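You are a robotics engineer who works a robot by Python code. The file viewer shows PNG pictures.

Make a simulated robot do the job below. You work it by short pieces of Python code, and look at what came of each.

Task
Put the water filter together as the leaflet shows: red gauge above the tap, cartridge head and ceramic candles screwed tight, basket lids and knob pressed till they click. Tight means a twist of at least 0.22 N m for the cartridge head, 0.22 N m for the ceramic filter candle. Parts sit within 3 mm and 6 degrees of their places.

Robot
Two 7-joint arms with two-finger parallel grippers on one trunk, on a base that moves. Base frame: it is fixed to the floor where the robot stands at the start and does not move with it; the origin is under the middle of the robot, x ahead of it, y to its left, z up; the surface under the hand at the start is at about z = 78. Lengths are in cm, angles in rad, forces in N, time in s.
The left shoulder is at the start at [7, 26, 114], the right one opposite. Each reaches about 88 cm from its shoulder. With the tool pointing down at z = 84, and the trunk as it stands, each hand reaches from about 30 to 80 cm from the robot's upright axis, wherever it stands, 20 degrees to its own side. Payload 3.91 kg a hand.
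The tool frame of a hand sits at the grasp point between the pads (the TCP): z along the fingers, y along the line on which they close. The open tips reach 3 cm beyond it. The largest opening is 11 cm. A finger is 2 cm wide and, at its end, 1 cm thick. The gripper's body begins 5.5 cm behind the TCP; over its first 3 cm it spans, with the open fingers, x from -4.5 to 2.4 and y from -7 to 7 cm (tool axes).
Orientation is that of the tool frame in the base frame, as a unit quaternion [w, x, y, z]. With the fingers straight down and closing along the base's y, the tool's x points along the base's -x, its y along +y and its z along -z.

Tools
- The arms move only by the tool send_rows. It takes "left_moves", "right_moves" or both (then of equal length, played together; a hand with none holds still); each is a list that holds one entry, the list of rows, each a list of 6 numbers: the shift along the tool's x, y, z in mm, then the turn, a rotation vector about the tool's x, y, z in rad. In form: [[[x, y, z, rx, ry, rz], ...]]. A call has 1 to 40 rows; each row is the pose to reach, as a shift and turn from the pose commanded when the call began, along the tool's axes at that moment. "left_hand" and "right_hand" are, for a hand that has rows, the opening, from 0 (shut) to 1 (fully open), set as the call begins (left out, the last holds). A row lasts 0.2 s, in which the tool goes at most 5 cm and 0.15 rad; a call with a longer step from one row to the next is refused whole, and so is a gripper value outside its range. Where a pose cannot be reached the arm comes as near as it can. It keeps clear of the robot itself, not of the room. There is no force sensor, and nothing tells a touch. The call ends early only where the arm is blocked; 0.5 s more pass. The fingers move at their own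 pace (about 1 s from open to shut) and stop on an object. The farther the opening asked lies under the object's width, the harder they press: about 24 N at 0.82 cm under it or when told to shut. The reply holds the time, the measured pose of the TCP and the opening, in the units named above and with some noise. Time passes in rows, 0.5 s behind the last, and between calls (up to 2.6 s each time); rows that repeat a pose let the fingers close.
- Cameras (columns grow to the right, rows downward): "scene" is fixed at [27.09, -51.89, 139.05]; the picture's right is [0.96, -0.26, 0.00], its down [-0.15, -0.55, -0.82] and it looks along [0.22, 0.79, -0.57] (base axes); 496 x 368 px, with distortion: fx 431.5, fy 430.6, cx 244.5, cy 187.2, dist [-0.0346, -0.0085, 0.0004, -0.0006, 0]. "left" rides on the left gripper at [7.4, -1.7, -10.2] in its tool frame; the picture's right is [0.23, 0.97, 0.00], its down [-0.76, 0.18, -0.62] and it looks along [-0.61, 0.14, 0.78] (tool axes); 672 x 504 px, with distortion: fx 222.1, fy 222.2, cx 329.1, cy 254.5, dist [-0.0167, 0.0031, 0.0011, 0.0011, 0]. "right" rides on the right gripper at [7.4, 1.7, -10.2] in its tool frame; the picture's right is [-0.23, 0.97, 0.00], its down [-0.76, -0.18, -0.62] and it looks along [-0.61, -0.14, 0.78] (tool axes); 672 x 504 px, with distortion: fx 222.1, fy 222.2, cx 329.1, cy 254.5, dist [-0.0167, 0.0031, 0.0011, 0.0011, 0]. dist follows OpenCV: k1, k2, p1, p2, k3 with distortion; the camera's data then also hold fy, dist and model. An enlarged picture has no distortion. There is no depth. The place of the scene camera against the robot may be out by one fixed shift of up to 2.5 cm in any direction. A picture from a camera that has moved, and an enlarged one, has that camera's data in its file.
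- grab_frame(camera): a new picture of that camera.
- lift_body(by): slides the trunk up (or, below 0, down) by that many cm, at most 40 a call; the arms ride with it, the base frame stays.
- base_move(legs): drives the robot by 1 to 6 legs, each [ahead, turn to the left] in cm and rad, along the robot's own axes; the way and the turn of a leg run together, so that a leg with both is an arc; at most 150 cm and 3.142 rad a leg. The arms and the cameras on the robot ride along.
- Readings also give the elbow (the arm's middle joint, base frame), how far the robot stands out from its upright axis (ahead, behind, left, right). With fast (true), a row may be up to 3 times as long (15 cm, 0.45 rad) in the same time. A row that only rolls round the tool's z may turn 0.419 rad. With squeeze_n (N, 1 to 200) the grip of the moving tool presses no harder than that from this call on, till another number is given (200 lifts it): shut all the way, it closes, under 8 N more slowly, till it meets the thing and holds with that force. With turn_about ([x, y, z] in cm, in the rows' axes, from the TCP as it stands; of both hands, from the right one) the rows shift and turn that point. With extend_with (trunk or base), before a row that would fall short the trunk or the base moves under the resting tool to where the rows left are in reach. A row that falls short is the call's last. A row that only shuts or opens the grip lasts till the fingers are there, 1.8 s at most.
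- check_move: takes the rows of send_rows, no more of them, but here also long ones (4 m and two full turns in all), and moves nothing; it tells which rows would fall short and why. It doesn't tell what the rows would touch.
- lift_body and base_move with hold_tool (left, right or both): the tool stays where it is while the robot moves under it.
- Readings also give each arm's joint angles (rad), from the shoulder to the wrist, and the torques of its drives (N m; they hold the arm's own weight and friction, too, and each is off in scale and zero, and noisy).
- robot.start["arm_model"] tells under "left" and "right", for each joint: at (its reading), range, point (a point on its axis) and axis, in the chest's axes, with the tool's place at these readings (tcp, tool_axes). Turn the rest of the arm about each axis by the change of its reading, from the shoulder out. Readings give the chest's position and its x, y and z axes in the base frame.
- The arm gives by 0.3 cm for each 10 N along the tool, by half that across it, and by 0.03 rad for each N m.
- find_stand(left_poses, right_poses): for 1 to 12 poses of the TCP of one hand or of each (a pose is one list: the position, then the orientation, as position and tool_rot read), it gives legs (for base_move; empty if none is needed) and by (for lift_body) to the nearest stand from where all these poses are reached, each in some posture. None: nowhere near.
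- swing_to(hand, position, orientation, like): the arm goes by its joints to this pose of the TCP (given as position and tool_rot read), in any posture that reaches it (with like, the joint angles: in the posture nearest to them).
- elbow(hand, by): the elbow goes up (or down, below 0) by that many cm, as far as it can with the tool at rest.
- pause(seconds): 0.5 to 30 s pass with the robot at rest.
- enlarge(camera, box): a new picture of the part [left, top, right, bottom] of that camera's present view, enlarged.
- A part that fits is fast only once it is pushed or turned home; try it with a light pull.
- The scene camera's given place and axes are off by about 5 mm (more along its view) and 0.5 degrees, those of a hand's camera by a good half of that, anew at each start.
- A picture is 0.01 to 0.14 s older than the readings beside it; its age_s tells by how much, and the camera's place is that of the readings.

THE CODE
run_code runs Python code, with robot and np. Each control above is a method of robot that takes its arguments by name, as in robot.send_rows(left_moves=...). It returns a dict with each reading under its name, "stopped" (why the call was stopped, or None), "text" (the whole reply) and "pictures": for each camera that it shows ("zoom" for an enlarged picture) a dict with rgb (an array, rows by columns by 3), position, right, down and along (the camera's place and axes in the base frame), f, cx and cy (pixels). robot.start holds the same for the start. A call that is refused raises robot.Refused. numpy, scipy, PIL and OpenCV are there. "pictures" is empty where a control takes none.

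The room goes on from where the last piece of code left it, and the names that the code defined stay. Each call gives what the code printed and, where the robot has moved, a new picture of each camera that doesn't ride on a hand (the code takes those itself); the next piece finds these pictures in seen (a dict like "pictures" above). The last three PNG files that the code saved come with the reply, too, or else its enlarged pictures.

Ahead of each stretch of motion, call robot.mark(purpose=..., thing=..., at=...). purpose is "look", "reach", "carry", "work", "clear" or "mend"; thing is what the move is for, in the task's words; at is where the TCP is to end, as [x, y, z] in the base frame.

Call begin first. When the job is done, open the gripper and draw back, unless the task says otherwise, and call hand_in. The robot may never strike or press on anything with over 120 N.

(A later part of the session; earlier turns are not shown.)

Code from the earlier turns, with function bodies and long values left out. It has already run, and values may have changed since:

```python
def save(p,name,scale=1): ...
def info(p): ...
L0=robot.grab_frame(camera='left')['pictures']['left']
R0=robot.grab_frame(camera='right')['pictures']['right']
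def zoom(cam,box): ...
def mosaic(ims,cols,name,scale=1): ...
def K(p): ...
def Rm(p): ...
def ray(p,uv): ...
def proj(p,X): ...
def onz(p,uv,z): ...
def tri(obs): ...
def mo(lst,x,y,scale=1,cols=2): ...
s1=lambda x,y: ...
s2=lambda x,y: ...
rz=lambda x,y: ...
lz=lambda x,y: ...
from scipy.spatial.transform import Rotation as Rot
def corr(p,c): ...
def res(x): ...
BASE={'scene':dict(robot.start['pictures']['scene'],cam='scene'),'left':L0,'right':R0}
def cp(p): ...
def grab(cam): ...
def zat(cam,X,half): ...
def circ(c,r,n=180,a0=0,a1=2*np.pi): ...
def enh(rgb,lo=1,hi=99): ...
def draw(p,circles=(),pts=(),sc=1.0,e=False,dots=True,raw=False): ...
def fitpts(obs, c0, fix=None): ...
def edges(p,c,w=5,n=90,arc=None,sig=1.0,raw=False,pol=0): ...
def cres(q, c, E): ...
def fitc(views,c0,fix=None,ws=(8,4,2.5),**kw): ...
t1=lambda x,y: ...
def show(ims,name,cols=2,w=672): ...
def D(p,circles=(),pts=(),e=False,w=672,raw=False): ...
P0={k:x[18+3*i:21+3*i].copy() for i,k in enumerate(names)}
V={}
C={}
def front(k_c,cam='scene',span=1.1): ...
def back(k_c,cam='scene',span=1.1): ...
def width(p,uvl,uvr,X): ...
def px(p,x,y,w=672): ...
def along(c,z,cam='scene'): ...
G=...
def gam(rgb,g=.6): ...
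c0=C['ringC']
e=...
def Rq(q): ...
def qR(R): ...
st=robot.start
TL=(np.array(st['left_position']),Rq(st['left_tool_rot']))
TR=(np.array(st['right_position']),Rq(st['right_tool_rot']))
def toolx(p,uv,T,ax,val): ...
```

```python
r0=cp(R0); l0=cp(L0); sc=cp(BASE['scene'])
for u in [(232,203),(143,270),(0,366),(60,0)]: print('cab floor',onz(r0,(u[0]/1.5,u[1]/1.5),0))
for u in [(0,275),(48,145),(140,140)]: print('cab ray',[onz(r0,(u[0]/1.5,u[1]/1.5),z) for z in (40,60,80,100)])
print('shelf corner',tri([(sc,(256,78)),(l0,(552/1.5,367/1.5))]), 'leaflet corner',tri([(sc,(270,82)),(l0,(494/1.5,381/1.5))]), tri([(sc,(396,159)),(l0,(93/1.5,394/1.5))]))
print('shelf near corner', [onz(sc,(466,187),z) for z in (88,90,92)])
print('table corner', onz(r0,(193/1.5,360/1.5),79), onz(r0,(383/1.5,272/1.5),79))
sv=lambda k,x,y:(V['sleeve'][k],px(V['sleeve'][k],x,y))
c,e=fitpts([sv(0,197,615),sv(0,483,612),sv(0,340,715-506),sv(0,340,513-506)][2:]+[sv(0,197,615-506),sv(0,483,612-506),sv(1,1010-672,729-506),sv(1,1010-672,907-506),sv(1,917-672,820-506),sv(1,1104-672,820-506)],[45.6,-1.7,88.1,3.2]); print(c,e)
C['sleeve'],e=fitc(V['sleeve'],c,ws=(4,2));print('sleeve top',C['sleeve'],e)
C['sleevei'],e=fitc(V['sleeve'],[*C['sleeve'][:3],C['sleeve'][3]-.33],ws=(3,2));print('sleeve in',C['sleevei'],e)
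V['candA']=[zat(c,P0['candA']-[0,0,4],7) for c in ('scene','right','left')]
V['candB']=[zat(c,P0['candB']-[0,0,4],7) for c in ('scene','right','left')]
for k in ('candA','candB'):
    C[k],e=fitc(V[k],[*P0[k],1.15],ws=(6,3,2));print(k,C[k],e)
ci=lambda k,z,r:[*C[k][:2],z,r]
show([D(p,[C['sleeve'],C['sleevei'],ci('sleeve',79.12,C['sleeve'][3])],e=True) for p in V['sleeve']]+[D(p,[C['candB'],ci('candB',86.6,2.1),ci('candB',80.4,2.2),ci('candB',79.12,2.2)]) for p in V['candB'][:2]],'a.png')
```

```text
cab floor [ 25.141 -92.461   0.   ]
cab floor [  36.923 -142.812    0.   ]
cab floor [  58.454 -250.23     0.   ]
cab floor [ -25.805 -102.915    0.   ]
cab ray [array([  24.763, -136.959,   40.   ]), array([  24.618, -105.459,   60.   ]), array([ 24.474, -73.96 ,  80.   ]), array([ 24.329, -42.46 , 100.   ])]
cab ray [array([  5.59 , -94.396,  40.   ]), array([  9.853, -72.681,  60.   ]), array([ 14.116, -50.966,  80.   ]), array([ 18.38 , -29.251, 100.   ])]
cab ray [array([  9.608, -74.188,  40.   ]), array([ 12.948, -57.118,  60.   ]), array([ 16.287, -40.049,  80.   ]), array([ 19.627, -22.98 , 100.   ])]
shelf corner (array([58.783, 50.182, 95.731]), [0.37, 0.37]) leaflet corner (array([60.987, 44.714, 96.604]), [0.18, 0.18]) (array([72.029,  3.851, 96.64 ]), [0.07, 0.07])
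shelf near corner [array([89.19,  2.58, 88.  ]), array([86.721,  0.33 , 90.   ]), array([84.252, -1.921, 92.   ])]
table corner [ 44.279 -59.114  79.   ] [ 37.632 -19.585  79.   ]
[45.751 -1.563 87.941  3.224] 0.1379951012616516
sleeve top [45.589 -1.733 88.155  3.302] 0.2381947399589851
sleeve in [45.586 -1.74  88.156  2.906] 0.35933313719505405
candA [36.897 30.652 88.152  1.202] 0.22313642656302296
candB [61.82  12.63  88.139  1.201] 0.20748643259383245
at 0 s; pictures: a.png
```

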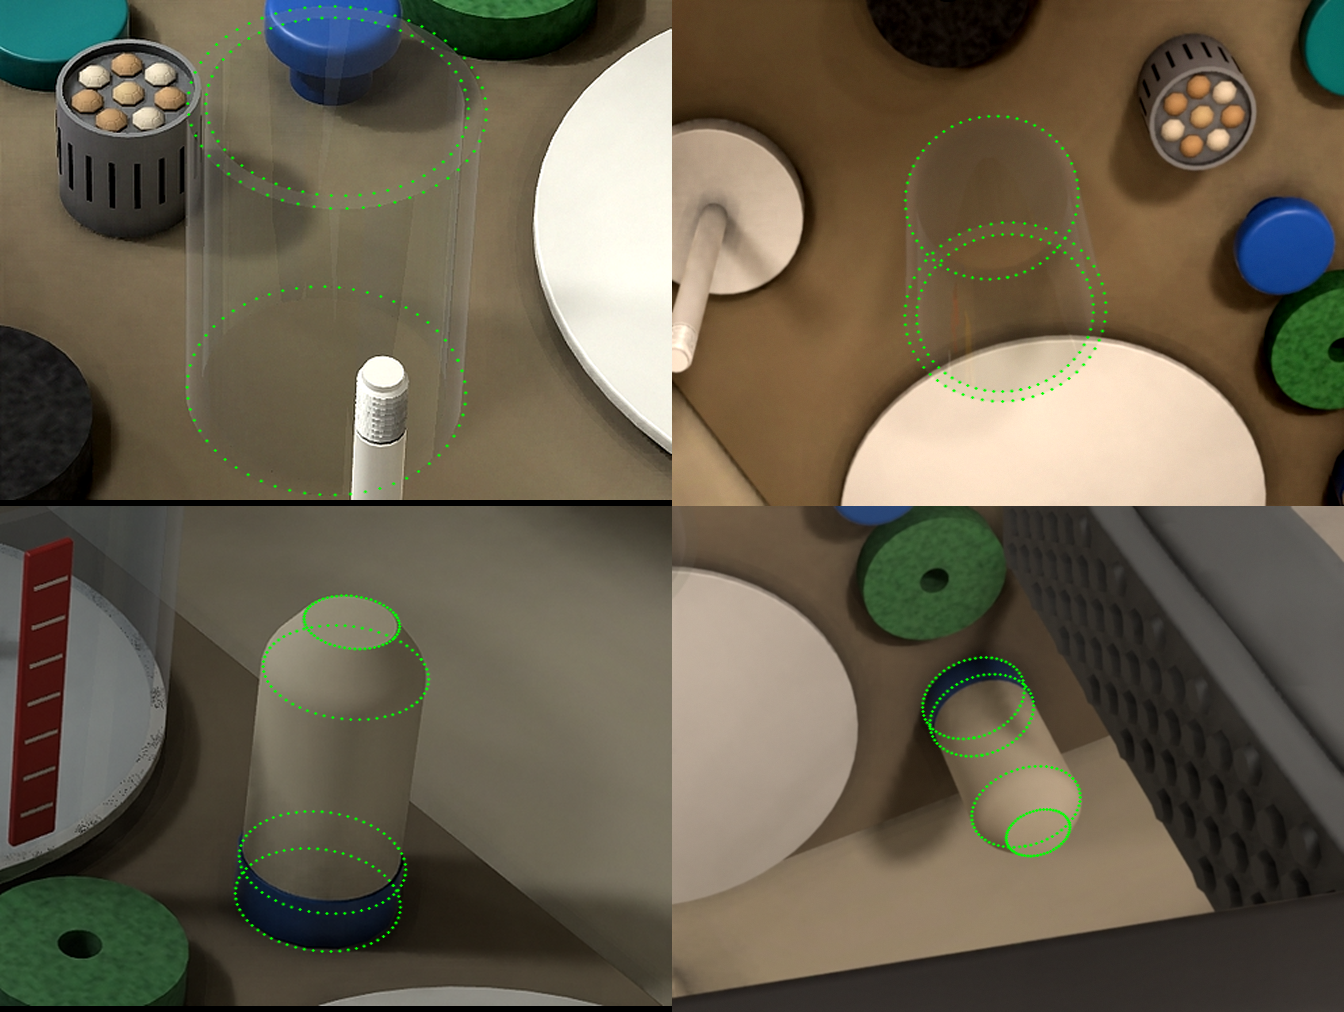

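```python
AM=robot.start['arm_model']
def fk(hand,q,chest=np.array([0,0,114.])):
    m=AM[hand]; R=np.eye(3); t=np.zeros(3); pts=[];axs=[]
    for i in range(7):
        a=np.array(m['axis'][i]);a=a/np.linalg.norm(a);p=np.array(m['point'][i])
        pts.append(R@p+t+chest);axs.append(R@a)
        Ri=Rot.from_rotvec(a*(q[i]-m['at'][i])).as_matrix()
        t=R@(p-Ri@p)+t; R=R@Ri
    return R@np.array(m['tcp'])+t+chest, R@np.array(m['tool_axes']).T, np.array(pts),np.array(axs)
def ik(hand,p,R,q0,it=60):
    q=np.array(q0,float); rg=np.array(AM[hand]['range']); lo=rg[:,0]+.006; hi=rg[:,1]-.006
    for _ in range(it):
        pp,RR,pts,axs=fk(hand,q)
        e=np.r_[(p-pp)/30,Rot.from_matrix(R@RR.T).as_rotvec()]
        if np.linalg.norm(e)<1e-4: break
        J=np.vstack([np.cross(axs,pp-pts).T/30,axs.T]); w=np.ones(7)
        for _ in range(3):
            Jw=J*w; dq=w*(Jw.T@np.linalg.solve(Jw@Jw.T+1e-4*np.eye(6),e))
            bad=((q>=hi)&(dq>0))|((q<=lo)&(dq<0))
            if not bad.any(): break
            w[bad]=0
        q=np.clip(q+dq*min(1,.2/max(np.abs(dq).max(),1e-9)),lo,hi)
    return q,np.linalg.norm(e)
def RD(psi,tilt=0):
    # tool down, tool x at azimuth psi (deg); tilt>0: the top of the hand leans toward +x tool (camera side)
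    a=np.radians(psi); R=np.array([[np.cos(a),np.sin(a),0],[np.sin(a),-np.cos(a),0],[0,0,-1.]]).T
    return R@Rot.from_rotvec([0,-np.radians(tilt),0]).as_matrix()
print(RD(0,15)[:,2])
CMD={'left':[np.array([47.77,41.52,112.6]),RD(180)],'right':[np.array([31.66,-1.72,116.62]),RD(180)]}
PT={'left':[180.,0.],'right':[180.,0.]}
def torows(hand,poses):
    p0,R0_=CMD[hand]
    return [[*map(float,(R0_.T@(p-p0))*10),*map(float,Rot.from_matrix(R0_.T@R).as_rotvec())] for p,R in poses]
def plan(hand,wps,v=4.2,w=0.135,blend=4.0,n=None,acc=1.6,vend=None,start=None):
    # wps: list of (x,y,z,psi,tilt); corners are rounded; gives rows as 5-vectors
    P=[np.r_[CMD[hand][0],PT[hand]] if start is None else np.array(start,float)]+[np.array(a,float) for a in wps]
    k=v/np.degrees(w); Wt=np.array([1,1,1,k,k])
    ln=lambda d:max(np.linalg.norm(d[:3]),np.linalg.norm(d[3:])*k)
    pts=[P[0]]
    for i in range(1,len(P)-1):
        la,lb=ln(P[i]-P[i-1]),ln(P[i+1]-P[i]); b=blend[i-1] if np.ndim(blend) else blend
        b=min(b,la*(.5 if i>1 else .95),lb*(.5 if i<len(P)-2 else .95))
        A=P[i]+(P[i-1]-P[i])*b/la; B=P[i]+(P[i+1]-P[i])*b/lb
        for t in np.linspace(0,1,15): pts.append((1-t)**2*A+2*t*(1-t)*P[i]+t*t*B)
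    pts.append(P[-1]); pts=np.array(pts)
    s=np.r_[0,np.cumsum([ln(d)+1e-9 for d in np.diff(pts,axis=0)])]; L=s[-1]
    a1=acc; a2=acc if vend is None else vend
    def steps(n,vm): i=np.arange(n); return np.minimum(vm,np.minimum(a1*(i+.6),a2*(n-i-.5)))
    if n is None:
        n=1
        while steps(n,v).sum()<L: n+=1
    d=steps(n,v); ss=np.cumsum(d)/d.sum()*L
    return np.array([np.interp(ss,s,pts[:,j]) for j in range(5)]).T
def poses(rows5): return [(r[:3].copy(),RD(r[3],r[4])) for r in rows5]
Q={'left':np.array(st['left_joint angles']),'right':np.array(st['right_joint angles'])}
def sim(hand,rows5,q=None,verbose=True):
    q=Q[hand].copy() if q is None else q.copy(); worst=0
    for p,R in poses(rows5):
        q,e=ik(hand,p,R,q); worst=max(worst,e)
    if verbose: print(hand,len(rows5),'q',q,'elbow',fk(hand,q)[2][3],'err',round(worst,4))
    return q
lp=plan('left',[(46,15,110,150,0),(43.22,-11.95,106,110,0),(43.22,-11.95,99,105,0)],blend=[15,5])
rp=plan('right',[(37,-24,106,140,0),(28,-48,88,105,0)],blend=15)
sim('left',lp); sim('right',rp)
for h,pp in (('left',lp),('right',rp)):
    print(robot.check_move(**{h+'_moves':[torows(h,poses(pp))]})['text'])
```

```text
[-0.259  0.    -0.966]
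left 17 q [ 2.208 -0.335 -1.995  1.524 -0.934  0.625  2.196] elbow [ 35.718  10.87  133.68 ] err 0.0
right 16 q [ 2.476  1.46  -2.56   2.425 -1.46  -0.004 -2.485] elbow [ 12.657 -63.453 117.018] err 0.0444
left hand would fall short: row 11, 12, 13, 14, 15, 16, 17 (row 11: the arm would meet the other arm; short by 0.5 cm and 0.017 rad; the last pose is in reach with the trunk moved by 5.0 cm; with extend_with the robot looks for a place from which the rows are in reach)
right hand would fall short: row 10, 11, 12, 13, 14, 15, 16 (row 10: joint 3, 4 at its end (1 is at the shoulder); short by 4.2 cm and 0.087 rad; another posture of the arm reaches the last pose; with extend_with the robot looks for a place from which the rows are in reach)
at 0 s; pictures: scene
```

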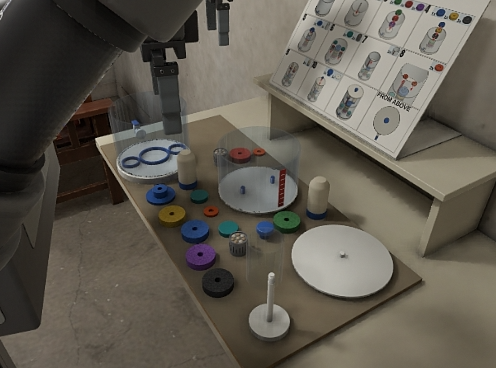

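```python
def chk(**hp):
    t=robot.check_move(**{h+'_moves':[torows(h,poses(pp))] for h,pp in hp.items()})['text']; print(t)
for tgt in [(42,-47,92,130,0),(42,-50,92,120,0),(45,-45,92,140,0)]:
    rp=plan('right',[(42,-24,108,155,0),tgt],blend=15,n=len(lp)); sim('right',rp); chk(left=lp,right=rp)
TC=np.array([30.35,42.145])
for psi in (105,150,15,-75):
    pp=plan('left',[(*TC,112,psi,0),(*TC,89,psi,0)],blend=2); q=sim('left',pp); chk(left=pp[:40])
```

```text
right 17 q [ 2.372  1.061 -2.56   2.041 -1.186  0.201 -2.996] elbow [ 22.738 -58.224 126.53 ] err 0.0142
every row is in reach
right 17 q [ 2.153  1.213 -2.186  1.935 -1.443  0.159 -2.994] elbow [ 21.018 -60.591 121.085] err 0.0001
every row is in reach
right 17 q [ 2.32   0.915 -2.56   2.045 -1.09   0.194 -2.996] elbow [ 26.631 -54.994 128.721] err 0.0927
right hand would fall short: row 14, 15, 16, 17 (row 14: joint 3, 7 at its end (1 is at the shoulder); short by 0.9 cm and 0.0 rad; another posture of the arm reaches the last pose; with extend_with the robot looks for a place from which the rows are in reach)
left 18 q [ 2.403  1.229 -2.56   2.507 -1.259  0.004  1.41 ] elbow [ 18.526  61.077 122.844] err 0.074
left hand would fall short: row 10, 11, 12, 14, 15, 16, 17, 18 (row 10: joint 1, 5 at its end (1 is at the shoulder); short by 1.8 cm and 0.122 rad; another posture of the arm reaches the last pose; with extend_with the robot looks for a place from which the rows are in reach)
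left 12 q [ 2.402  1.229 -2.56   2.507 -1.259  0.004  2.196] elbow [ 18.527  61.077 122.844] err 0.0545
left hand would fall short: row 5, 6, 8, 9, 10, 11, 12 (row 5: joint 1, 5 at its end (1 is at the shoulder); short by 2.7 cm and 0.07 rad; another posture of the arm reaches the last pose; with extend_with the robot looks for a place from which the rows are in reach)
left 30 q [ 2.402  1.228 -2.56   2.507 -1.259  0.004 -0.16 ] elbow [ 18.533  61.073 122.849] err 0.0787
left hand would fall short: row 19, 20, 21, 22, 23, 24, 26, 27, 28, 29, 30 (row 19: joint 1, 5 at its end (1 is at the shoulder); short by 0.8 cm and 0.122 rad; another posture of the arm reaches the last pose; with extend_with the robot looks for a place from which the rows are in reach)
left 41 q [ 2.402  1.228 -2.56   2.507 -1.259  0.004 -1.731] elbow [ 18.537  61.071 122.851] err 0.0803
left hand would fall short: row 25, 26, 27, 28, 29, 30, 31, 32, 33, 34, 35, 36, 37, 38, 39, 40 (row 25: joint 1, 5, 7 at its end (1 is at the shoulder); short by 0.2 cm and 2.583 rad; another posture of the arm reaches the last pose; with extend_with the robot looks for a place from which the rows are in reach)
at 0 s; pictures: scene
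```

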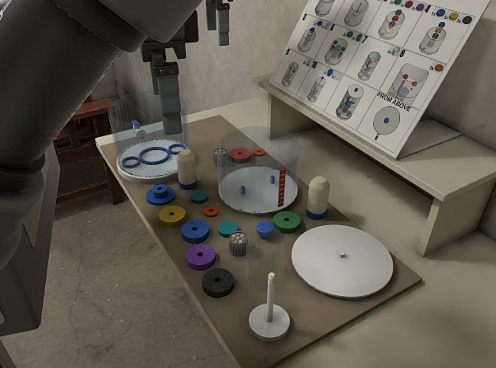

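```python
import time
from scipy.optimize import minimize
rgL=np.array(AM['left']['range'])
_m=AM['left'];_A=np.array(_m['axis']);_A/=np.linalg.norm(_A,axis=1,keepdims=True);_P=np.array(_m['point']);_at=np.array(_m['at'])
def fkv(q):
    # vectorised: q (N,6) -> tcp, tool z  (chest frame)
    N=len(q);p=np.tile(np.array(_m['tcp']),(N,1));z=np.tile(np.array(_m['tool_axes'][2]),(N,1))
    for i in range(5,-1,-1):
        th=(q[:,i]-_at[i])[:,None];a=_A[i];c,s=np.cos(th),np.sin(th)
        rot=lambda v:v*c+np.cross(a,v)*s+np.outer(v@a,a)*(1-c)
        p=rot(p-_P[i])+_P[i];z=rot(z)
    return p,z
def margin(Pts,Z=None,ns=24,seed=0):
    # best distance from joint limits (joints 1-6) of solutions for each point
    rng=np.random.default_rng(seed);M=len(Pts)
    T=np.repeat(Pts,ns,0);Z=np.tile([0,0,-1.],(len(T),1)) if Z is None else np.repeat(Z,ns,0)
    q=_at[:6]+rng.normal(size=(len(T),6))*[.5,.4,.6,.4,.6,.4]+[-.3,0,.4,0,.5,0];q=np.clip(q,rgL[:6,0],rgL[:6,1])
    for it in range(40):
        p,z=fkv(q);e=np.c_[(T-p)/30,Z-z];J=np.zeros((len(T),6,6))
        for i in range(6):
            d=q.copy();d[:,i]+=1e-4;p2,z2=fkv(d);J[:,:,i]=np.c_[(p2-p)/30,z2-z]/1e-4
        dq=np.einsum('nji,nj->ni',J,np.linalg.solve(J@J.transpose(0,2,1)+1e-3*np.eye(6),e[:,:,None])[:,:,0])
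        q+=dq*np.minimum(1,.3/np.abs(dq).max(1))[:,None]
    p,z=fkv(q);ok=np.linalg.norm(np.c_[(T-p)/30,Z-z],axis=1)<3e-3
    mg=np.minimum(q-rgL[:6,0],rgL[:6,1]-q).min(1);mg[~ok]=-9
    return mg.reshape(M,ns).max(1)
t0=time.time()
for az in (40,20,0,-25,-45):
    rs=[22,26,30,34,38,44,50,56,60];zs_=[10,0,-10,-20,-30,-40,-50]
    pts=np.array([[7+r*np.cos(np.radians(az)),26+r*np.sin(np.radians(az)),z] for z in zs_ for r in rs])
    print('az',az,'cols r',rs,'rows TCP z - shoulder z',zs_);print(np.round(margin(pts).reshape(len(zs_),-1),2))
print(time.time()-t0)
```

```text
az 40 cols r [22, 26, 30, 34, 38, 44, 50, 56, 60] rows TCP z - shoulder z [10, 0, -10, -20, -30, -40, -50]
[[-0.35 -0.32 -0.28 -0.22 -0.25 -0.34 -0.72 -0.63 -1.04]
 [-0.24 -0.26 -0.33 -0.16 -0.2  -0.14 -0.15 -0.25 -0.77]
 [-0.23 -0.12 -0.1  -0.1  -0.08 -0.07 -0.04 -0.04 -0.06]
 [-0.28 -0.14 -0.02 -0.01  0.01  0.04  0.1   0.13  0.13]
 [-0.16 -0.03  0.12  0.17  0.17  0.21  0.22  0.28  0.27]
 [ 0.07  0.18  0.3   0.41  0.4   0.43  0.44  0.38  0.41]
 [ 0.36  0.45  0.55  0.63  0.6   0.58  0.59  0.52  0.17]]
az 20 cols r [22, 26, 30, 34, 38, 44, 50, 56, 60] rows TCP z - shoulder z [10, 0, -10, -20, -30, -40, -50]
[[-0.14 -0.11 -0.07 -0.01 -0.05 -0.13 -0.41 -0.74 -0.82]
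 [-0.    0.06  0.03  0.05  0.1   0.07  0.03 -0.09 -0.53]
 [-0.17 -0.04  0.1   0.14  0.17  0.15  0.15  0.1   0.03]
 [-0.23 -0.09  0.05  0.2   0.24  0.25  0.25  0.23  0.2 ]
 [-0.14 -0.01  0.12  0.27  0.29  0.33  0.32  0.33  0.3 ]
 [ 0.07  0.18  0.31  0.4   0.42  0.42  0.4   0.41  0.39]
 [ 0.36  0.45  0.52  0.51  0.53  0.55  0.51  0.52  0.01]]
az 0 cols r [22, 26, 30, 34, 38, 44, 50, 56, 60] rows TCP z - shoulder z [10, 0, -10, -20, -30, -40, -50]
[[ 0.03  0.05  0.05  0.11  0.17  0.08 -0.14 -0.48 -0.57]
 [ 0.02  0.13  0.26  0.28  0.28  0.24  0.18  0.06 -0.31]
 [-0.16 -0.03  0.1   0.25  0.32  0.29  0.29  0.23  0.14]
 [-0.21 -0.08  0.06  0.2   0.36  0.35  0.32  0.3   0.25]
 [-0.12 -0.    0.13  0.27  0.39  0.38  0.38  0.37  0.31]
 [ 0.07  0.18  0.31  0.4   0.4   0.41  0.39  0.41  0.36]
 [ 0.36  0.45  0.48  0.46  0.5   0.48  0.51  0.48  0.05]]
az -25 cols r [22, 26, 30, 34, 38, 44, 50, 56, 60] rows TCP z - shoulder z [10, 0, -10, -20, -30, -40, -50]
[[ 0.18  0.2   0.21  0.22  0.24  0.29  0.19 -0.12 -0.26]
 [ 0.03  0.14  0.26  0.4   0.42  0.44  0.38  0.2  -0.03]
 [-0.15 -0.02  0.11  0.25  0.4   0.47  0.43  0.3   0.15]
 [-0.2  -0.06  0.07  0.2   0.36  0.48  0.43  0.32  0.21]
 [-0.12  0.    0.13  0.27  0.42  0.45  0.43  0.33  0.21]
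 [ 0.07  0.18  0.31  0.41  0.42  0.44  0.41  0.29  0.14]
 [ 0.36  0.35  0.41  0.42  0.45  0.45  0.38  0.19 -0.26]]
az -45 cols r [22, 26, 30, 34, 38, 44, 50, 56, 60] rows TCP z - shoulder z [10, 0, -10, -20, -30, -40, -50]
[[ 0.27  0.25  0.27  0.26  0.25  0.27  0.09 -0.03 -0.16]
 [ 0.03  0.14  0.26  0.4   0.44  0.31  0.16 -0.02 -0.14]
 [-0.14 -0.01  0.11  0.25  0.39  0.3   0.17  0.02 -0.13]
 [-0.2  -0.06  0.07  0.2   0.33  0.25  0.16  0.03 -0.12]
 [-0.12  0.    0.13  0.27  0.28  0.21  0.14  0.01 -0.13]
 [ 0.07  0.18  0.29  0.26  0.27  0.2   0.13 -0.02 -0.21]
 [ 0.28  0.31  0.34  0.31  0.27  0.2   0.13 -0.13 -0.22]]
3.7522037029266357
at 0 s; pictures: none, as the robot has not moved
```

```python
from scipy.interpolate import RegularGridInterpolator as RGI
AZ=np.arange(-65,46,10.);RS=np.arange(20,69,4.);ZS=np.arange(-64,13,8.)
t0=time.time()
pts=np.array([[7+r*np.cos(np.radians(a)),26+r*np.sin(np.radians(a)),z] for a in AZ for r in RS for z in ZS])
MG=np.maximum(margin(pts,ns=20),-.5).reshape(len(AZ),len(RS),len(ZS));print(time.time()-t0)
MI=RGI((AZ,RS,ZS),MG,bounds_error=False,fill_value=-.6)
def mg(P,b):
    x,y,h,zs=b;c,s=np.cos(h),np.sin(h);d=np.array(P,float)[:,:2]-[x,y];u=np.c_[c*d[:,0]+s*d[:,1]-7,-s*d[:,0]+c*d[:,1]-26]
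    return MI(np.c_[np.degrees(np.arctan2(u[:,1],u[:,0])),np.hypot(*u.T),np.array(P)[:,2]-zs])
PA={'t88':(*TC,88),'t100':(*TC,100),'t110':(*TC,110),'n89':(24.5,40.5,89),'n100':(24.5,40.5,100),'f89':(36.2,43.8,89),'f100':(36.2,43.8,100),'rod':(43.2,-12,92),'rodup':(43.2,-12,104),'red':(51.8,39,82.5),'green':(54.3,10.8,82.5),'black':(37,-1.6,82.5),'yel':(31.7,19,82.5),'yelup':(31.7,19,98),'head':(30.1,27.6,83),'headup':(30.1,27.6,100),'sleeve':(45.6,-1.7,89)}
PB={'t99':(*TC,99),'t112':(*TC,112),'n104':(26.5,41,104),'n120':(26.5,41,120),'f120':(34.2,43.2,120),'gA':(40,19,82.5),'cA':(36.9,30.6,87),'gBtilt':(52,39,82),'cBtilt':(55,14,86),'lidtilt':(53,1,82),'up':(52,23,90)}
import itertools
for nm,PP in (('A',PA),('B',PB),('AB',{**PA,**{k+'_':v for k,v in PB.items()}})):
    P=list(PP.values());out=[]
    for x_,y_,h,z in itertools.product(np.arange(-12,5,2.),(0,-4),np.radians(np.arange(-5,26,2.5)),np.arange(106,140,4.)):
        out.append((mg(P,(x_,y_,h,z)).min(),x_,y_,np.degrees(h),z))
    out.sort(reverse=True);print(nm);print(np.array(out[:4]));o=[o for o in out if o[2]==0][:4];print(np.array(o))
    o=o[0];print(dict(zip(PP,np.round(mg(P,(o[1],o[2],np.radians(o[3]),o[4])),2).tolist())))
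```

```text
13.5489342212677
A
[[  0.142 -10.     -4.     -2.5   130.   ]
 [  0.132  -2.     -4.      0.    138.   ]
 [  0.13   -8.     -4.     -2.5   130.   ]
 [  0.129  -6.     -4.     -2.5   138.   ]]
[[  0.093  -8.      0.     -5.    134.   ]
 [  0.091  -6.      0.     -5.    138.   ]
 [  0.077  -4.      0.     -5.    138.   ]
 [  0.072 -10.      0.     -5.    130.   ]]
{'t88': 0.5, 't100': 0.27, 't110': 0.11, 'n89': 0.36, 'n100': 0.11, 'f89': 0.48, 'f100': 0.3, 'rod': 0.09, 'rodup': 0.14, 'red': 0.51, 'green': 0.3, 'black': 0.37, 'yel': 0.47, 'yelup': 0.27, 'head': 0.49, 'headup': 0.16, 'sleeve': 0.35}
B
[[  0.095  -2.     -4.     10.    126.   ]
 [  0.09    0.     -4.     12.5   126.   ]
 [  0.075   2.     -4.     15.    126.   ]
 [  0.065  -4.     -4.      7.5   126.   ]]
[[  0.056  -6.      0.      2.5   126.   ]
 [  0.047  -6.      0.      5.    122.   ]
 [  0.041  -4.      0.      5.    126.   ]
 [  0.04   -8.      0.      0.    126.   ]]
{'t99': 0.24, 't112': 0.15, 'n104': 0.07, 'n120': 0.06, 'f120': 0.08, 'gA': 0.43, 'cA': 0.41, 'gBtilt': 0.43, 'cBtilt': 0.4, 'lidtilt': 0.06, 'up': 0.41}
AB
[[  0.036  -6.     -4.      2.5   130.   ]
 [  0.036  -4.     -4.      2.5   138.   ]
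 [  0.035  -4.     -4.      5.    130.   ]
 [  0.029  -6.     -4.      5.    126.   ]]
[[  0.019  -8.      0.     -2.5   130.   ]
 [  0.008 -10.      0.     -2.5   126.   ]
 [  0.006 -10.      0.     -5.    130.   ]
 [  0.006  -6.      0.      0.    130.   ]]
{'t88': 0.42, 't100': 0.23, 't110': 0.16, 'n89': 0.28, 'n100': 0.07, 'f89': 0.43, 'f100': 0.25, 'rod': 0.04, 'rodup': 0.08, 'red': 0.47, 'green': 0.39, 'black': 0.33, 'yel': 0.43, 'yelup': 0.23, 'head': 0.4, 'headup': 0.14, 'sleeve': 0.3, 't99_': 0.24, 't112_': 0.17, 'n104_': 0.09, 'n120_': 0.02, 'f120_': 0.05, 'gA_': 0.44, 'cA_': 0.43, 'gBtilt_': 0.47, 'cBtilt_': 0.4, 'lidtilt_': 0.08, 'up_': 0.43}
at 0 s; pictures: none, as the robot has not moved
```

```python
robot.mark(purpose='reach',thing='cartridge rod',at=[43.2,-12,92])
r1=robot.lift_body(by=15); print(r1['text'])
r2=robot.base_move(legs=[[-7,0]]); print(r2['text'])
LAST=r2
L1=grab('left');R1=grab('right');print(info(L1),info(R1))
save(L1,'a.png',1.5)
```

```text
time: 2.5
left_position: [47.93, 41.6, 127.29]
left_tool_rot: [-0.001, 0.0, 1.0, -0.002]
left_finger_gap: 11.03
left_joint angles: [2.581, 0.738, -2.389, 1.716, -1.457, 0.67, 2.285]
left_joint torques: [16.44, -9.55, 6.74, -3.06, -0.09, 0.04, 0.03]
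left_elbow: [24.56, 49.94, 152.76]
right_position: [31.69, -1.67, 131.61]
right_tool_rot: [0.001, 0.0, 1.0, 0.0]
right_finger_gap: 11.03
right_joint angles: [2.327, 0.094, -1.328, 2.016, -1.456, 0.801, -2.646]
right_joint torques: [15.35, 6.54, 5.68, -3.71, -0.29, -0.08, -0.05]
right_elbow: [34.23, -26.72, 155.45]
trunk travel left (down, up): [-80.0, 14.0]
robot x, y, heading: [-0.34, -0.39, -0.002]
stands out: [53.2, 28.4, 58.4, 33.8]
chest position: [-0.0, 0.07, 129.1]
chest axes: [[1.0, 0.0, -0.0005], [0.0, 1.0, -0.0004], [0.0005, 0.0004, 1.0]]
time: 4.0
left_position: [39.99, 41.56, 127.63]
left_tool_rot: [0.001, -0.001, 1.0, 0.0]
left_finger_gap: 11.03
left_joint angles: [2.583, 0.738, -2.389, 1.716, -1.459, 0.67, 2.283]
left_joint torques: [15.27, -8.73, 7.07, -2.78, 0.1, -0.11, 0.09]
left_elbow: [17.11, 50.22, 152.51]
right_position: [23.89, -1.61, 131.74]
right_tool_rot: [0.003, 0.0, 1.0, 0.001]
right_finger_gap: 11.03
right_joint angles: [2.328, 0.094, -1.328, 2.016, -1.457, 0.801, -2.646]
right_joint torques: [13.41, 5.92, 4.42, -4.01, -0.16, -0.3, 0.02]
right_elbow: [26.98, -26.58, 155.22]
trunk travel left (down, up): [-80.1, 13.9]
robot x, y, heading: [-7.19, -0.14, 0.004]
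stands out: [52.6, 28.4, 58.3, 33.9]
chest position: [-7.72, -0.17, 129.16]
chest axes: [[1.0, 0.0023, 0.0041], [-0.0023, 1.0, 0.0002], [-0.0041, -0.0002, 1.0]]
{'position': array([ 32.72,  39.92, 137.98]), 'right': array([-0.229,  0.974, -0.001]), 'down': array([0.759, 0.179, 0.626]), 'along': array([ 0.61 ,  0.142, -0.78 ]), 'f': 222.1, 'cx': 329.1, 'cy': 254.5, 'fy': 222.2, 'dist': array([-0.017,  0.003,  0.001,  0.001,  0.   ]), 'model': 'radial', 'age_s': 0.035, 'cam': 'left'} {'position': array([ 16.52,  -0.01, 142.05]), 'right': array([0.224, 0.975, 0.002]), 'down': array([ 0.758, -0.176,  0.628]), 'along': array([ 0.613, -0.14 , -0.778]), 'f': 222.1, 'cx': 329.1, 'cy': 254.5, 'fy': 222.2, 'dist': array([-0.017,  0.003,  0.001,  0.001,  0.   ]), 'model': 'radial', 'age_s': 0.022, 'cam': 'right'}
at 4 s; pictures: scene, a.png
```

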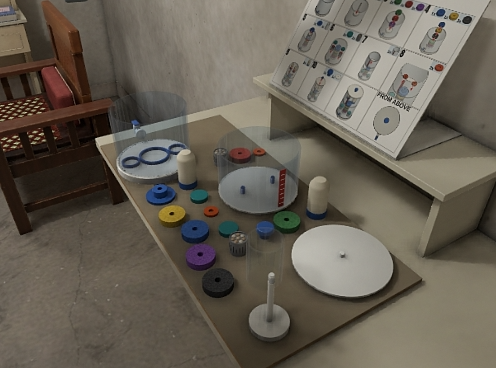

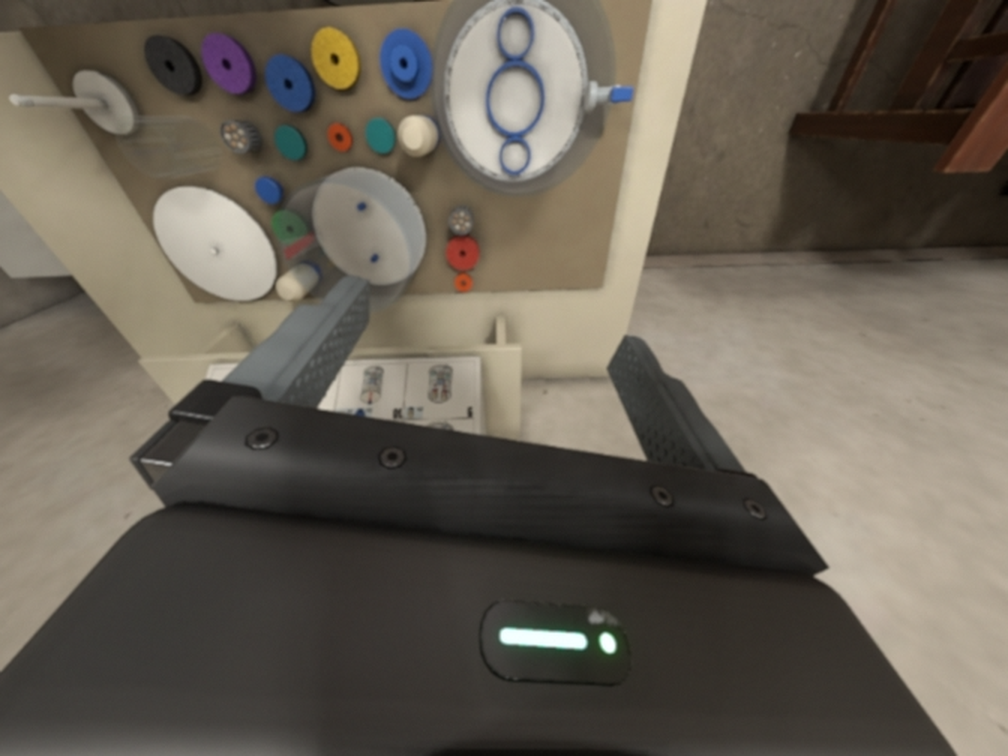

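```python
LM={k:C[k].copy() for k in ['black','purple','blue','yellow','green','red','gasA','gasB','foot','headfl','ringC','ringN','ringF','candA','candB','lid']}
RT=dict(black=2.8,purple=2.8,blue=2.8,yellow=2.8,green=2.8,red=2.8,gasA=1.6,gasB=1.6)
def strip(p): return {k:v for k,v in p.items() if k not in('rgb','_g','_sig')}
def obsc(p,c,ws=(10,5,2.5)):
    cc,e=fitc([p],c,fix=[2],ws=ws,n=60); q=cp(p)
    E=edges(p,cc,2.5,n=60); inl=np.mean(np.abs(cres(q,cc,E))<.8)*len(E)/60 if len(E)>3 else 0
    return dict(p=strip(p),uv=proj(q,cc[:3]),ang=cc[3]/np.linalg.norm(cc[:3]-q['position']),e=e,inl=inl,c=cc)
def visible(cam,c,m=4):
    b=cp(BASE[cam]);H,W=b['rgb'].shape[:2]
    if (np.array(c[:3])-b['position'])@b['along']<3: return False
    uv=proj(b,circ(c[:3],c[3],12)); 
    if uv[:,0].min()<m or uv[:,0].max()>W-m or uv[:,1].min()<m or uv[:,1].max()>H-m: return False
    if cam=='left' and np.any(uv[:,1]>250+(uv[:,0]-160)*.15): return False
    return True
SHOTS=[]
def shot(cam,keys=None,verbose=True):
    grab(cam); o={}
    for k in (keys or LM):
        if not visible(cam,LM[k]): continue
        p=zat(cam,LM[k][:3],LM[k][3]*1.35)
        try: ob=obsc(p,LM[k])
        except Exception as ex: continue
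        good=ob['inl']>.6 and abs(ob['c'][3]/LM[k][3]-1)<.025
        if verbose: print(k,np.round(ob['c']-LM[k],2),round(ob['inl'],2),'' if good else 'X',end='; ')
        if good: o[k]=ob
    print(); SHOTS.append(dict(cam=cam,obs=o)); return o
# the start views
for cam in ('left','right'):
    o={}
    for k in LM:
        kk={'headfl':'head','ringC':'rings','ringN':'rings','ringF':'rings'}.get(k,k)
        for p in V[kk]:
            if p['cam']==cam:
                try: ob=obsc(p,LM[k],ws=(4,2.5))
                except Exception: continue
                if ob['inl']>.6: o[k]=ob
    SHOTS.append(dict(cam=cam,obs=o)); print(cam,list(o))
r=robot.grab_frame(camera='left'); print(r['text']); print(info(r['pictures']['left']))
shot('scene');shot('left');shot('right');
```

```text
left ['green', 'red', 'gasA', 'gasB', 'ringF', 'candA', 'candB', 'lid']
right ['black', 'purple', 'blue', 'yellow', 'green', 'red', 'gasA', 'gasB', 'foot', 'headfl', 'ringC', 'ringF', 'candA', 'candB', 'lid']
taken
{'position': array([ 32.72,  39.92, 137.98]), 'right': array([-0.229,  0.974, -0.001]), 'down': array([0.759, 0.179, 0.626]), 'along': array([ 0.61 ,  0.142, -0.78 ]), 'f': 222.1, 'cx': 329.1, 'cy': 254.5, 'fy': 222.2, 'dist': array([-0.017,  0.003,  0.001,  0.001,  0.   ]), 'model': 'radial', 'age_s': 0.035}
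black [ 0. -0.  0. -0.] 0.97 ; purple [ 0.01 -0.    0.   -0.01] 1.0 ; blue [ 0.01  0.    0.   -0.01] 1.0 ; yellow [ 0.01 -0.    0.   -0.01] 1.0 ; green [-0.02  0.01  0.   -0.  ] 1.0 ; red [-0.03  0.05  0.   -0.  ] 0.97 ; gasA [ 0.   -0.01  0.   -0.01] 0.98 ; gasB [-0.02  0.03  0.   -0.01] 0.93 ; foot [-0.   -0.01  0.   -0.  ] 0.8 ; headfl [ 0.01 -0.    0.   -0.01] 0.85 ; ringC [ 0.01  0.02  0.   -0.01] 0.98 ; ringN [0.02 0.03 0.   0.01] 0.98 ; ringF [-0.03  0.04  0.   -0.01] 0.78 ; candA [-0.02 -0.02  0.   -0.  ] 0.93 ; candB [-0.07 -0.    0.   -0.  ] 0.92 ; lid [-0.1  -0.14  0.    0.12] 0.48 X; 
black [-0.01 -0.09  0.    0.  ] 0.95 ; purple [ 0.02 -0.08  0.    0.  ] 1.0 ; blue [ 0.05 -0.06  0.   -0.  ] 0.98 ; yellow [ 0.07 -0.08  0.   -0.  ] 0.98 ; green [ 0.02 -0.14  0.   -0.01] 0.82 ; red [ 0.09 -0.19  0.   -0.  ] 1.0 ; gasA [ 0.07 -0.1   0.    0.  ] 0.98 ; gasB [ 0.06 -0.2   0.   -0.  ] 0.88 ; foot [-0.04 -0.12  0.    0.01] 0.92 ; headfl [ 0.12 -0.07  0.   -0.  ] 1.0 ; ringC [ 0.18 -0.14  0.   -0.02] 0.97 ; ringF [ 0.14 -0.16  0.   -0.01] 0.85 ; candA [ 0.11 -0.1   0.   -0.  ] 0.93 ; candB [ 0.01 -0.15  0.    0.  ] 0.92 ; lid [ 0.01 -0.16  0.    0.01] 0.83 ; 
black [0.   0.32 0.   0.23] 0.47 X; purple [0.17 0.14 0.   0.01] 1.0 ; blue [0.15 0.17 0.   0.01] 1.0 ; yellow [0.15 0.14 0.   0.01] 0.98 ; green [0.2  0.17 0.   0.01] 1.0 ; red [0.15 0.21 0.   0.  ] 0.85 ; gasA [0.16 0.15 0.   0.  ] 0.95 ; gasB [ 0.14  0.21  0.   -0.  ] 0.92 ; foot [0.21 0.15 0.   0.02] 0.93 ; headfl [0.13 0.15 0.   0.01] 0.95 ; ringC [0.12 0.17 0.   0.  ] 1.0 ; ringN [0.12 0.14 0.   0.01] 0.97 ; ringF [ 0.1   0.18  0.   -0.  ] 1.0 ; candA [0.13 0.19 0.   0.01] 0.87 ; candB [ 0.22  0.18  0.   -0.  ] 0.88 ; lid [0.2  0.18 0.   0.05] 0.78 ;
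at 4 s; pictures: 167_zoom.png, 168_zoom.png, 169_zoom.png
```

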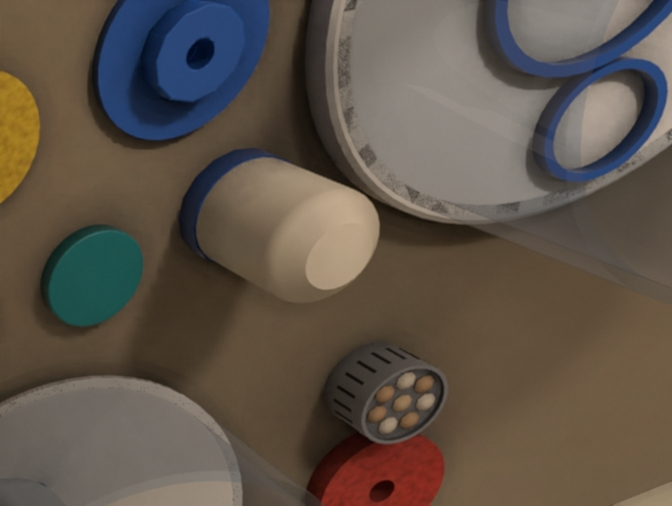

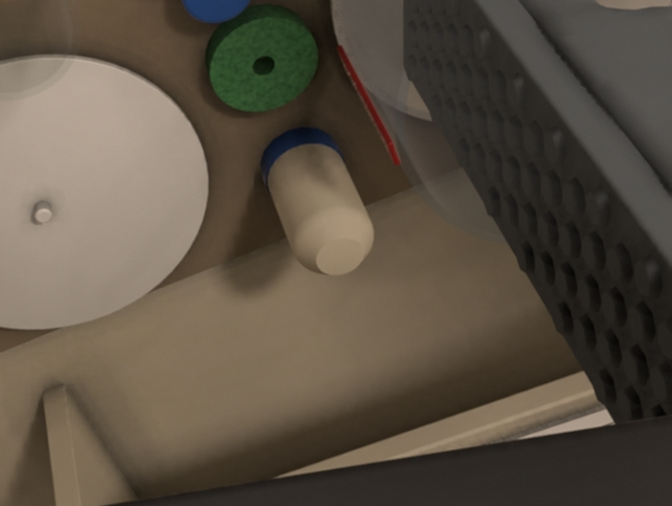

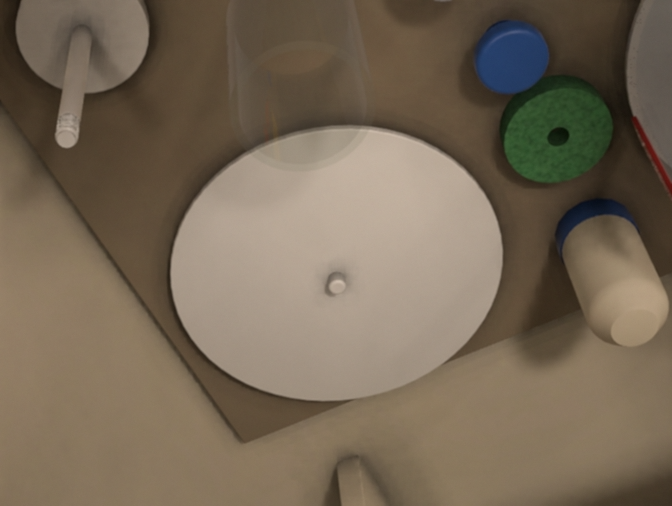

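```python
CH=np.array([-7.72,-.17,129.1])
_fk0=fk
def fk(hand,q,chest=None): return _fk0(hand,q,CH if chest is None else chest)
Rch=np.array(r2['chest axes']).T
CMD['left']=[np.array([40.06,41.57,127.66]),Rot.from_rotvec([0,.004,.001]).as_matrix()@RD(180)]
CMD['right']=[np.array([23.92,-1.68,131.76]),Rot.from_rotvec([0,.005,.001]).as_matrix()@RD(180)]
print(qR(CMD['left'][1]),qR(CMD['right'][1]))
ROD=np.array([43.21,-11.96])
lp=plan('left',[(44,12,118,140,0),(*ROD,108,105,0),(*ROD,99,105,0)],blend=[15,5])
for tgt in [(34,-30,138,165,0),(34,-36,137,160,0),(36,-40,134,160,0)]:
    rp=plan('right',[(31,-14,137,175,0),tgt],blend=10,n=len(lp)); sim('right',rp); chk(left=lp,right=rp)
q=sim('left',lp)
```

```text
[-0.0019999985833336342, -0.0004999996458333473, 0.9999978750007527, -1.2250240031416164e-19] [-0.002499997291667547, -0.0004999994583334481, 0.9999967500017605, -1.5310170279647934e-19]
right 18 q [ 2.961  0.411 -2.56   2.014 -0.853  0.974 -2.996] elbow [  8.167 -39.78  163.425] err 0.188
right hand would fall short: row 12, 13, 14, 15, 16, 17, 18 (row 12: joint 1, 7 at its end (1 is at the shoulder); short by 1.7 cm and 0.017 rad; another posture of the arm reaches the last pose; with extend_with the robot looks for a place from which the rows are in reach)
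right 18 q [ 2.754  0.75  -2.059  2.134 -1.46   0.789 -2.996] elbow [ 11.78  -49.997 155.911] err 0.2747
right hand would fall short: row 10, 11, 12, 13, 14, 15, 16, 17, 18 (row 10: joint 1, 7 at its end (1 is at the shoulder); short by 0.4 cm and 0.0 rad; another posture of the arm reaches the last pose; with extend_with the robot looks for a place from which the rows are in reach)
right 18 q [ 2.93   0.619 -2.56   2.123 -1.064  0.742 -2.996] elbow [  8.469 -46.782 159.653] err 0.3169
right hand would fall short: row 10, 11, 12, 13, 14, 15, 16, 17, 18 (row 10: joint 1, 7 at its end (1 is at the shoulder); short by 2.6 cm and 0.017 rad; another posture of the arm reaches the last pose; with extend_with the robot looks for a place from which the rows are in reach)
left 18 q [ 1.727 -0.395 -2.053  1.08  -1.146  0.377  1.783] elbow [ 32.934   8.715 132.962] err 0.0001
at 4 s; pictures: scene
```

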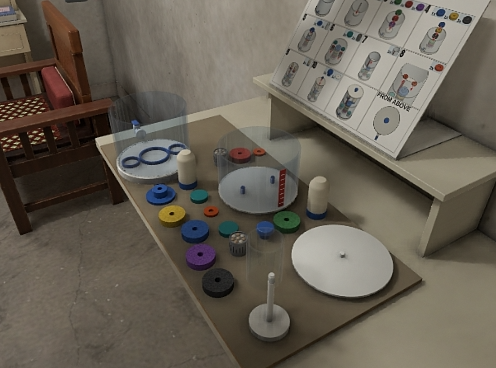

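```python
def chk(**hp):
    t=robot.check_move(**{h+'_moves':[torows(h,poses(pp))] for h,pp in hp.items()})['text']; print(t); return 'every row' in t
for tgt in [(31,-28,136,125,0),(33,-30,137,120,0)]:
    rp=plan('right',[(30,-13,135,155,0),tgt],blend=10,n=len(lp)); sim('right',rp); chk(left=lp,right=rp)
    lp2=np.vstack([lp,plan('left',[(*ROD,91,105,0),(*ROD,110,105,0)],start=lp[-1],blend=0.1)])
    chk(left=lp2,right=np.vstack([rp]+[rp[-1:]]*(len(lp2)-len(rp))))
```

```text
right 18 q [ 2.751  0.611 -2.079  2.004 -1.46   0.935 -2.56 ] elbow [ 13.051 -45.687 158.629] err 0.0001
every row is in reach
every row is in reach
right 18 q [ 2.788  0.573 -2.217  1.897 -1.46   0.944 -2.629] elbow [ 12.488 -44.658 159.534] err 0.0
every row is in reach
every row is in reach
at 4 s; pictures: scene
```

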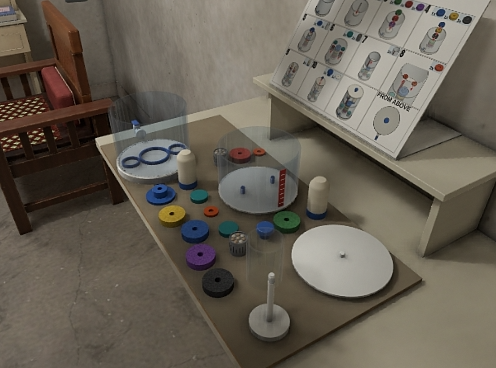

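```python
LOG=[]
def go(rows5=None,grip=None,right=None,rgrip=None,quiet=False,**kw):
    global LAST
    a={}
    if rows5 is not None: a['left_moves']=[torows('left',poses(rows5))]
    if grip is not None: a['left_hand']=float(np.clip(grip/11.,0,1))
    if right is not None: a['right_moves']=[torows('right',poses(right))]
    if rgrip is not None: a['right_hand']=float(np.clip(rgrip/11.,0,1))
    r=robot.send_rows(**a,**kw); LAST=r
    for h,rows in (('left',rows5),('right',right)):
        if rows is not None:
            CMD[h]=list(poses(rows[-1:])[0]); PT[h]=[rows[-1][3],rows[-1][4]]; Q[h]=np.array(r[h+'_joint angles'])
            dp=np.array(r[h+'_position'])-CMD[h][0]; dr=Rot.from_matrix(Rq(r[h+'_tool_rot'])@CMD[h][1].T).as_rotvec()
            if h=='left': LOG.append((rows[-1].copy(),dp,dr,r['time']))
            if not quiet: print(h,'t',r['time'],'cmd',np.round(rows[-1],2),'err',np.round(dp,2),np.round(dr,3),'gap',r[h+'_finger_gap'],'q',np.round(Q[h],2),'tq',r[h+'_joint torques'],'chestz',r['chest position'][2])
    if r['stopped'] or 'short' in r['text']: print('!!!',r['stopped'],r['text'][:600]); raise RuntimeError('stopped')
    return r
rp=plan('right',[(30,-13,135,155,0),(31,-28,137,125,0)],blend=10,n=len(lp))
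go(lp,grip=4.0,right=rp)
print(LAST['text'])
L2=grab('left'); print(info(L2))
shot('left')
grab('scene')
zz=[zat('scene',[*ROD,106],14),zat('scene',[*ROD,96],7)]
show([gam(z['rgb']) for z in zz]+[L2['rgb'],D(zat('left',C['rodtop'][:3],3),[C['rodtop'],C['foot']])],'a.png')
```

```text
left t 8.8 cmd [ 43.21 -11.96  99.   105.     0.  ] err [0.61 0.13 0.23] [ 0.002 -0.001  0.004] gap 4.04 q [ 1.77 -0.41 -2.12  1.11 -1.07  0.43  1.84] tq [21.86, 2.27, 6.06, -2.32, -0.07, -0.03, 0.07] chestz 129.06
right t 8.8 cmd [ 31. -28. 137. 125.   0.] err [0.54 0.04 0.08] [ 0.003 -0.008 -0.002] gap 11.03 q [ 2.84  0.57 -2.2   1.99 -1.37  0.98 -2.57] tq [12.21, -4.21, 4.61, -4.66, -0.19, -0.15, -0.09] chestz 129.06
time: 8.8
left_position: [43.82, -11.83, 99.23]
left_tool_rot: [0.0, 0.607, 0.794, 0.001]
left_finger_gap: 4.04
left_joint angles: [1.768, -0.412, -2.122, 1.112, -1.066, 0.429, 1.845]
left_joint torques: [21.86, 2.27, 6.06, -2.32, -0.07, -0.03, 0.07]
left_elbow: [33.53, 8.28, 134.1]
right_position: [31.54, -27.96, 137.08]
right_tool_rot: [0.003, 0.463, 0.887, 0.003]
right_finger_gap: 11.03
right_joint angles: [2.841, 0.572, -2.199, 1.993, -1.372, 0.976, -2.571]
right_joint torques: [12.21, -4.21, 4.61, -4.66, -0.19, -0.15, -0.09]
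right_elbow: [11.74, -44.42, 160.24]
left joints allow a turn about the tool's z of: [4.887, -1.396]
right joints allow a turn about the tool's z of: [5.585, -0.349]
trunk travel left (down, up): [-80.1, 13.9]
robot x, y, heading: [-7.15, -0.14, 0.004]
stands out: [56.9, 28.4, 33.5, 52.3]
chest position: [-7.06, -0.08, 129.06]
chest axes: [[1.0, 0.0021, -0.0001], [-0.0021, 1.0, 0.0001], [0.0001, -0.0001, 1.0]]
{'position': array([ 40.19,  -5.18, 109.3 ]), 'right': array([0.88 , 0.475, 0.004]), 'down': array([ 0.37 , -0.691,  0.621]), 'along': array([ 0.298, -0.545, -0.784]), 'f': 222.1, 'cx': 329.1, 'cy': 254.5, 'fy': 222.2, 'dist': array([-0.017,  0.003,  0.001,  0.001,  0.   ]), 'model': 'radial', 'age_s': 0.026, 'cam': 'left'}
foot [ 0.06  0.16  0.   -0.  ] 0.92 ; lid [ 0.    0.09  0.   -0.01] 0.93 ;
at 9 s; pictures: scene, a.png
```

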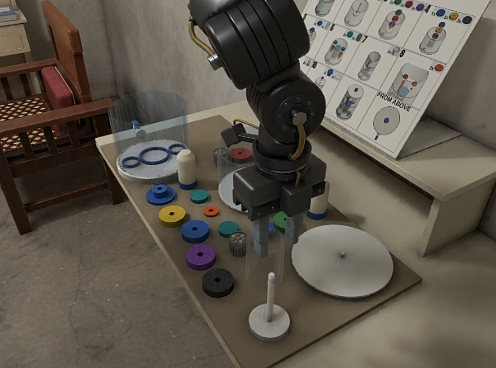

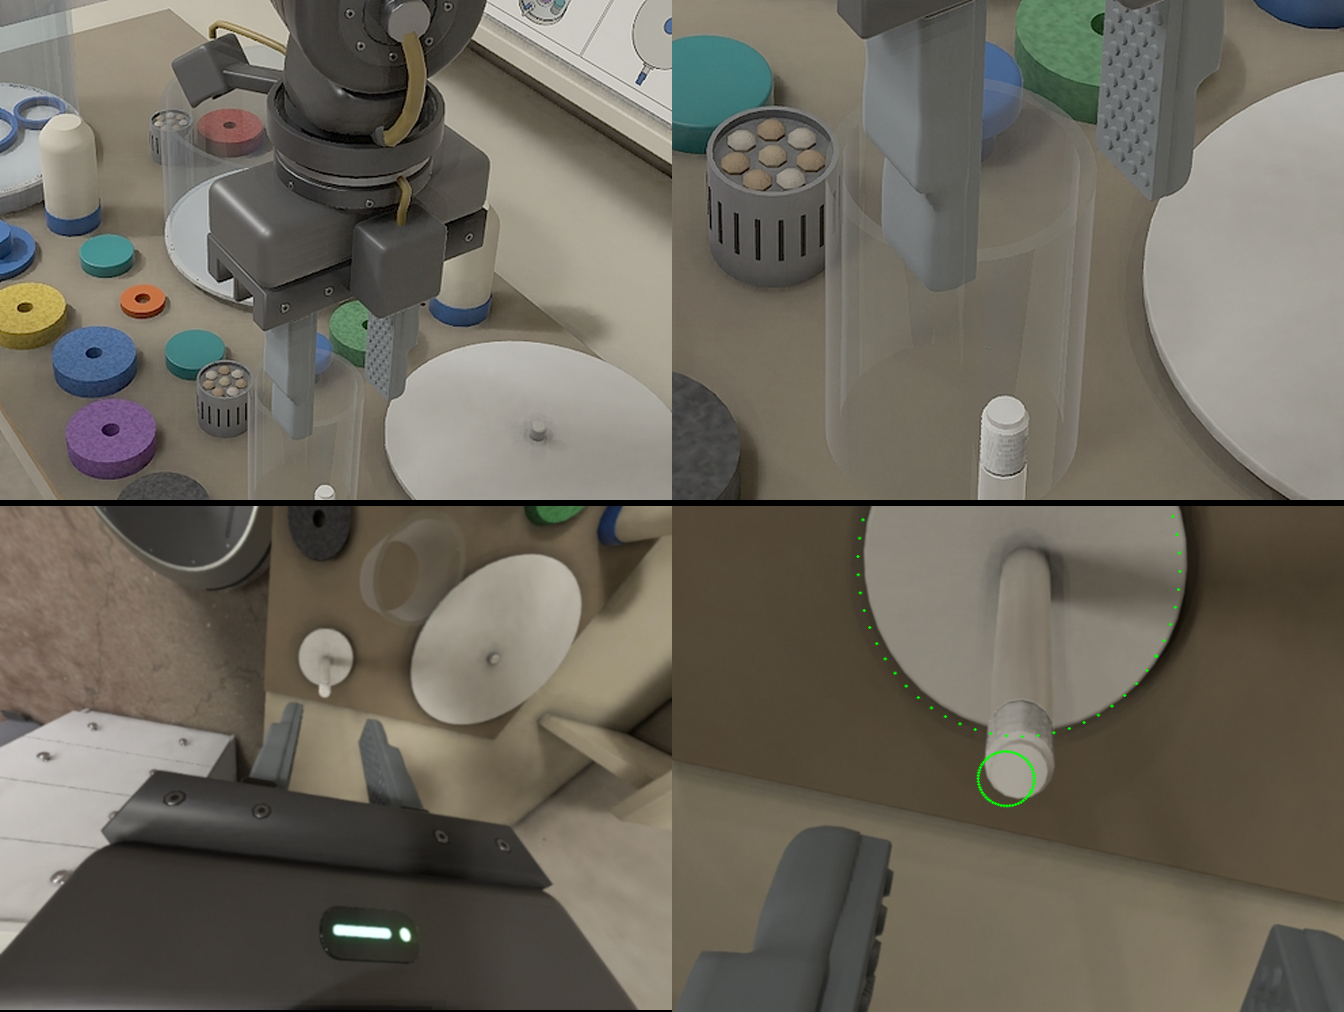

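```python
LM['rodtop']=C['rodtop'].copy()
for cam,sh in (('scene',SHOTS[2]),('right',SHOTS[1])):
    p=[p for p in V['rodtop'] if p['cam']==cam][0]; sh['obs']['rodtop']=obsc(p,LM['rodtop'],ws=(3,2))
sh=SHOTS[-1]
p=zat('left',LM['rodtop'][:3],2); sh['obs']['rodtop']=ob=obsc(p,LM['rodtop']+[.06,.1,0,0],ws=(6,3,2)); print(ob['c'],ob['inl'])
p2=zat('left',LM['black'][:3],3.5); sh['obs']['black']=ob2=obsc(p2,LM['black']+[.06,.15,0,0]); print(ob2['c'],ob2['inl'])
FG=[zoom('left',[255,185,335,245]),zoom('left',[335,200,415,260])]
for f in FG: f['cam']='left'
show([D(p,[ob['c']]),D(p2,[ob2['c']])]+[enh(f['rgb']) for f in FG],'a.png')
T2=(np.array(LAST['left_position']),Rq(LAST['left_tool_rot']))
print('cam in tool',T2[1].T@(L2['position']-T2[0]),Rm(L2)@T2[1])
pf,Rf,_,_=_fk0('left',LAST['left_joint angles'],np.array(LAST['chest position'])); print(pf,qR(Rf))
```

```text
[ 43.312 -11.802  90.863   0.404] 0.7666666666666667
[37.118 -1.482 80.58   2.794] 0.45
cam in tool [  7.382  -1.743 -10.064] [[ 0.227  0.974 -0.002]
 [-0.763  0.177 -0.622]
 [-0.605  0.143  0.783]]
[ 43.718 -12.058  99.077] [0.0004289558644852748, 0.6093287668036654, 0.7929161433296886, 0.0015031931223582927]
at 9 s; pictures: a.png
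```

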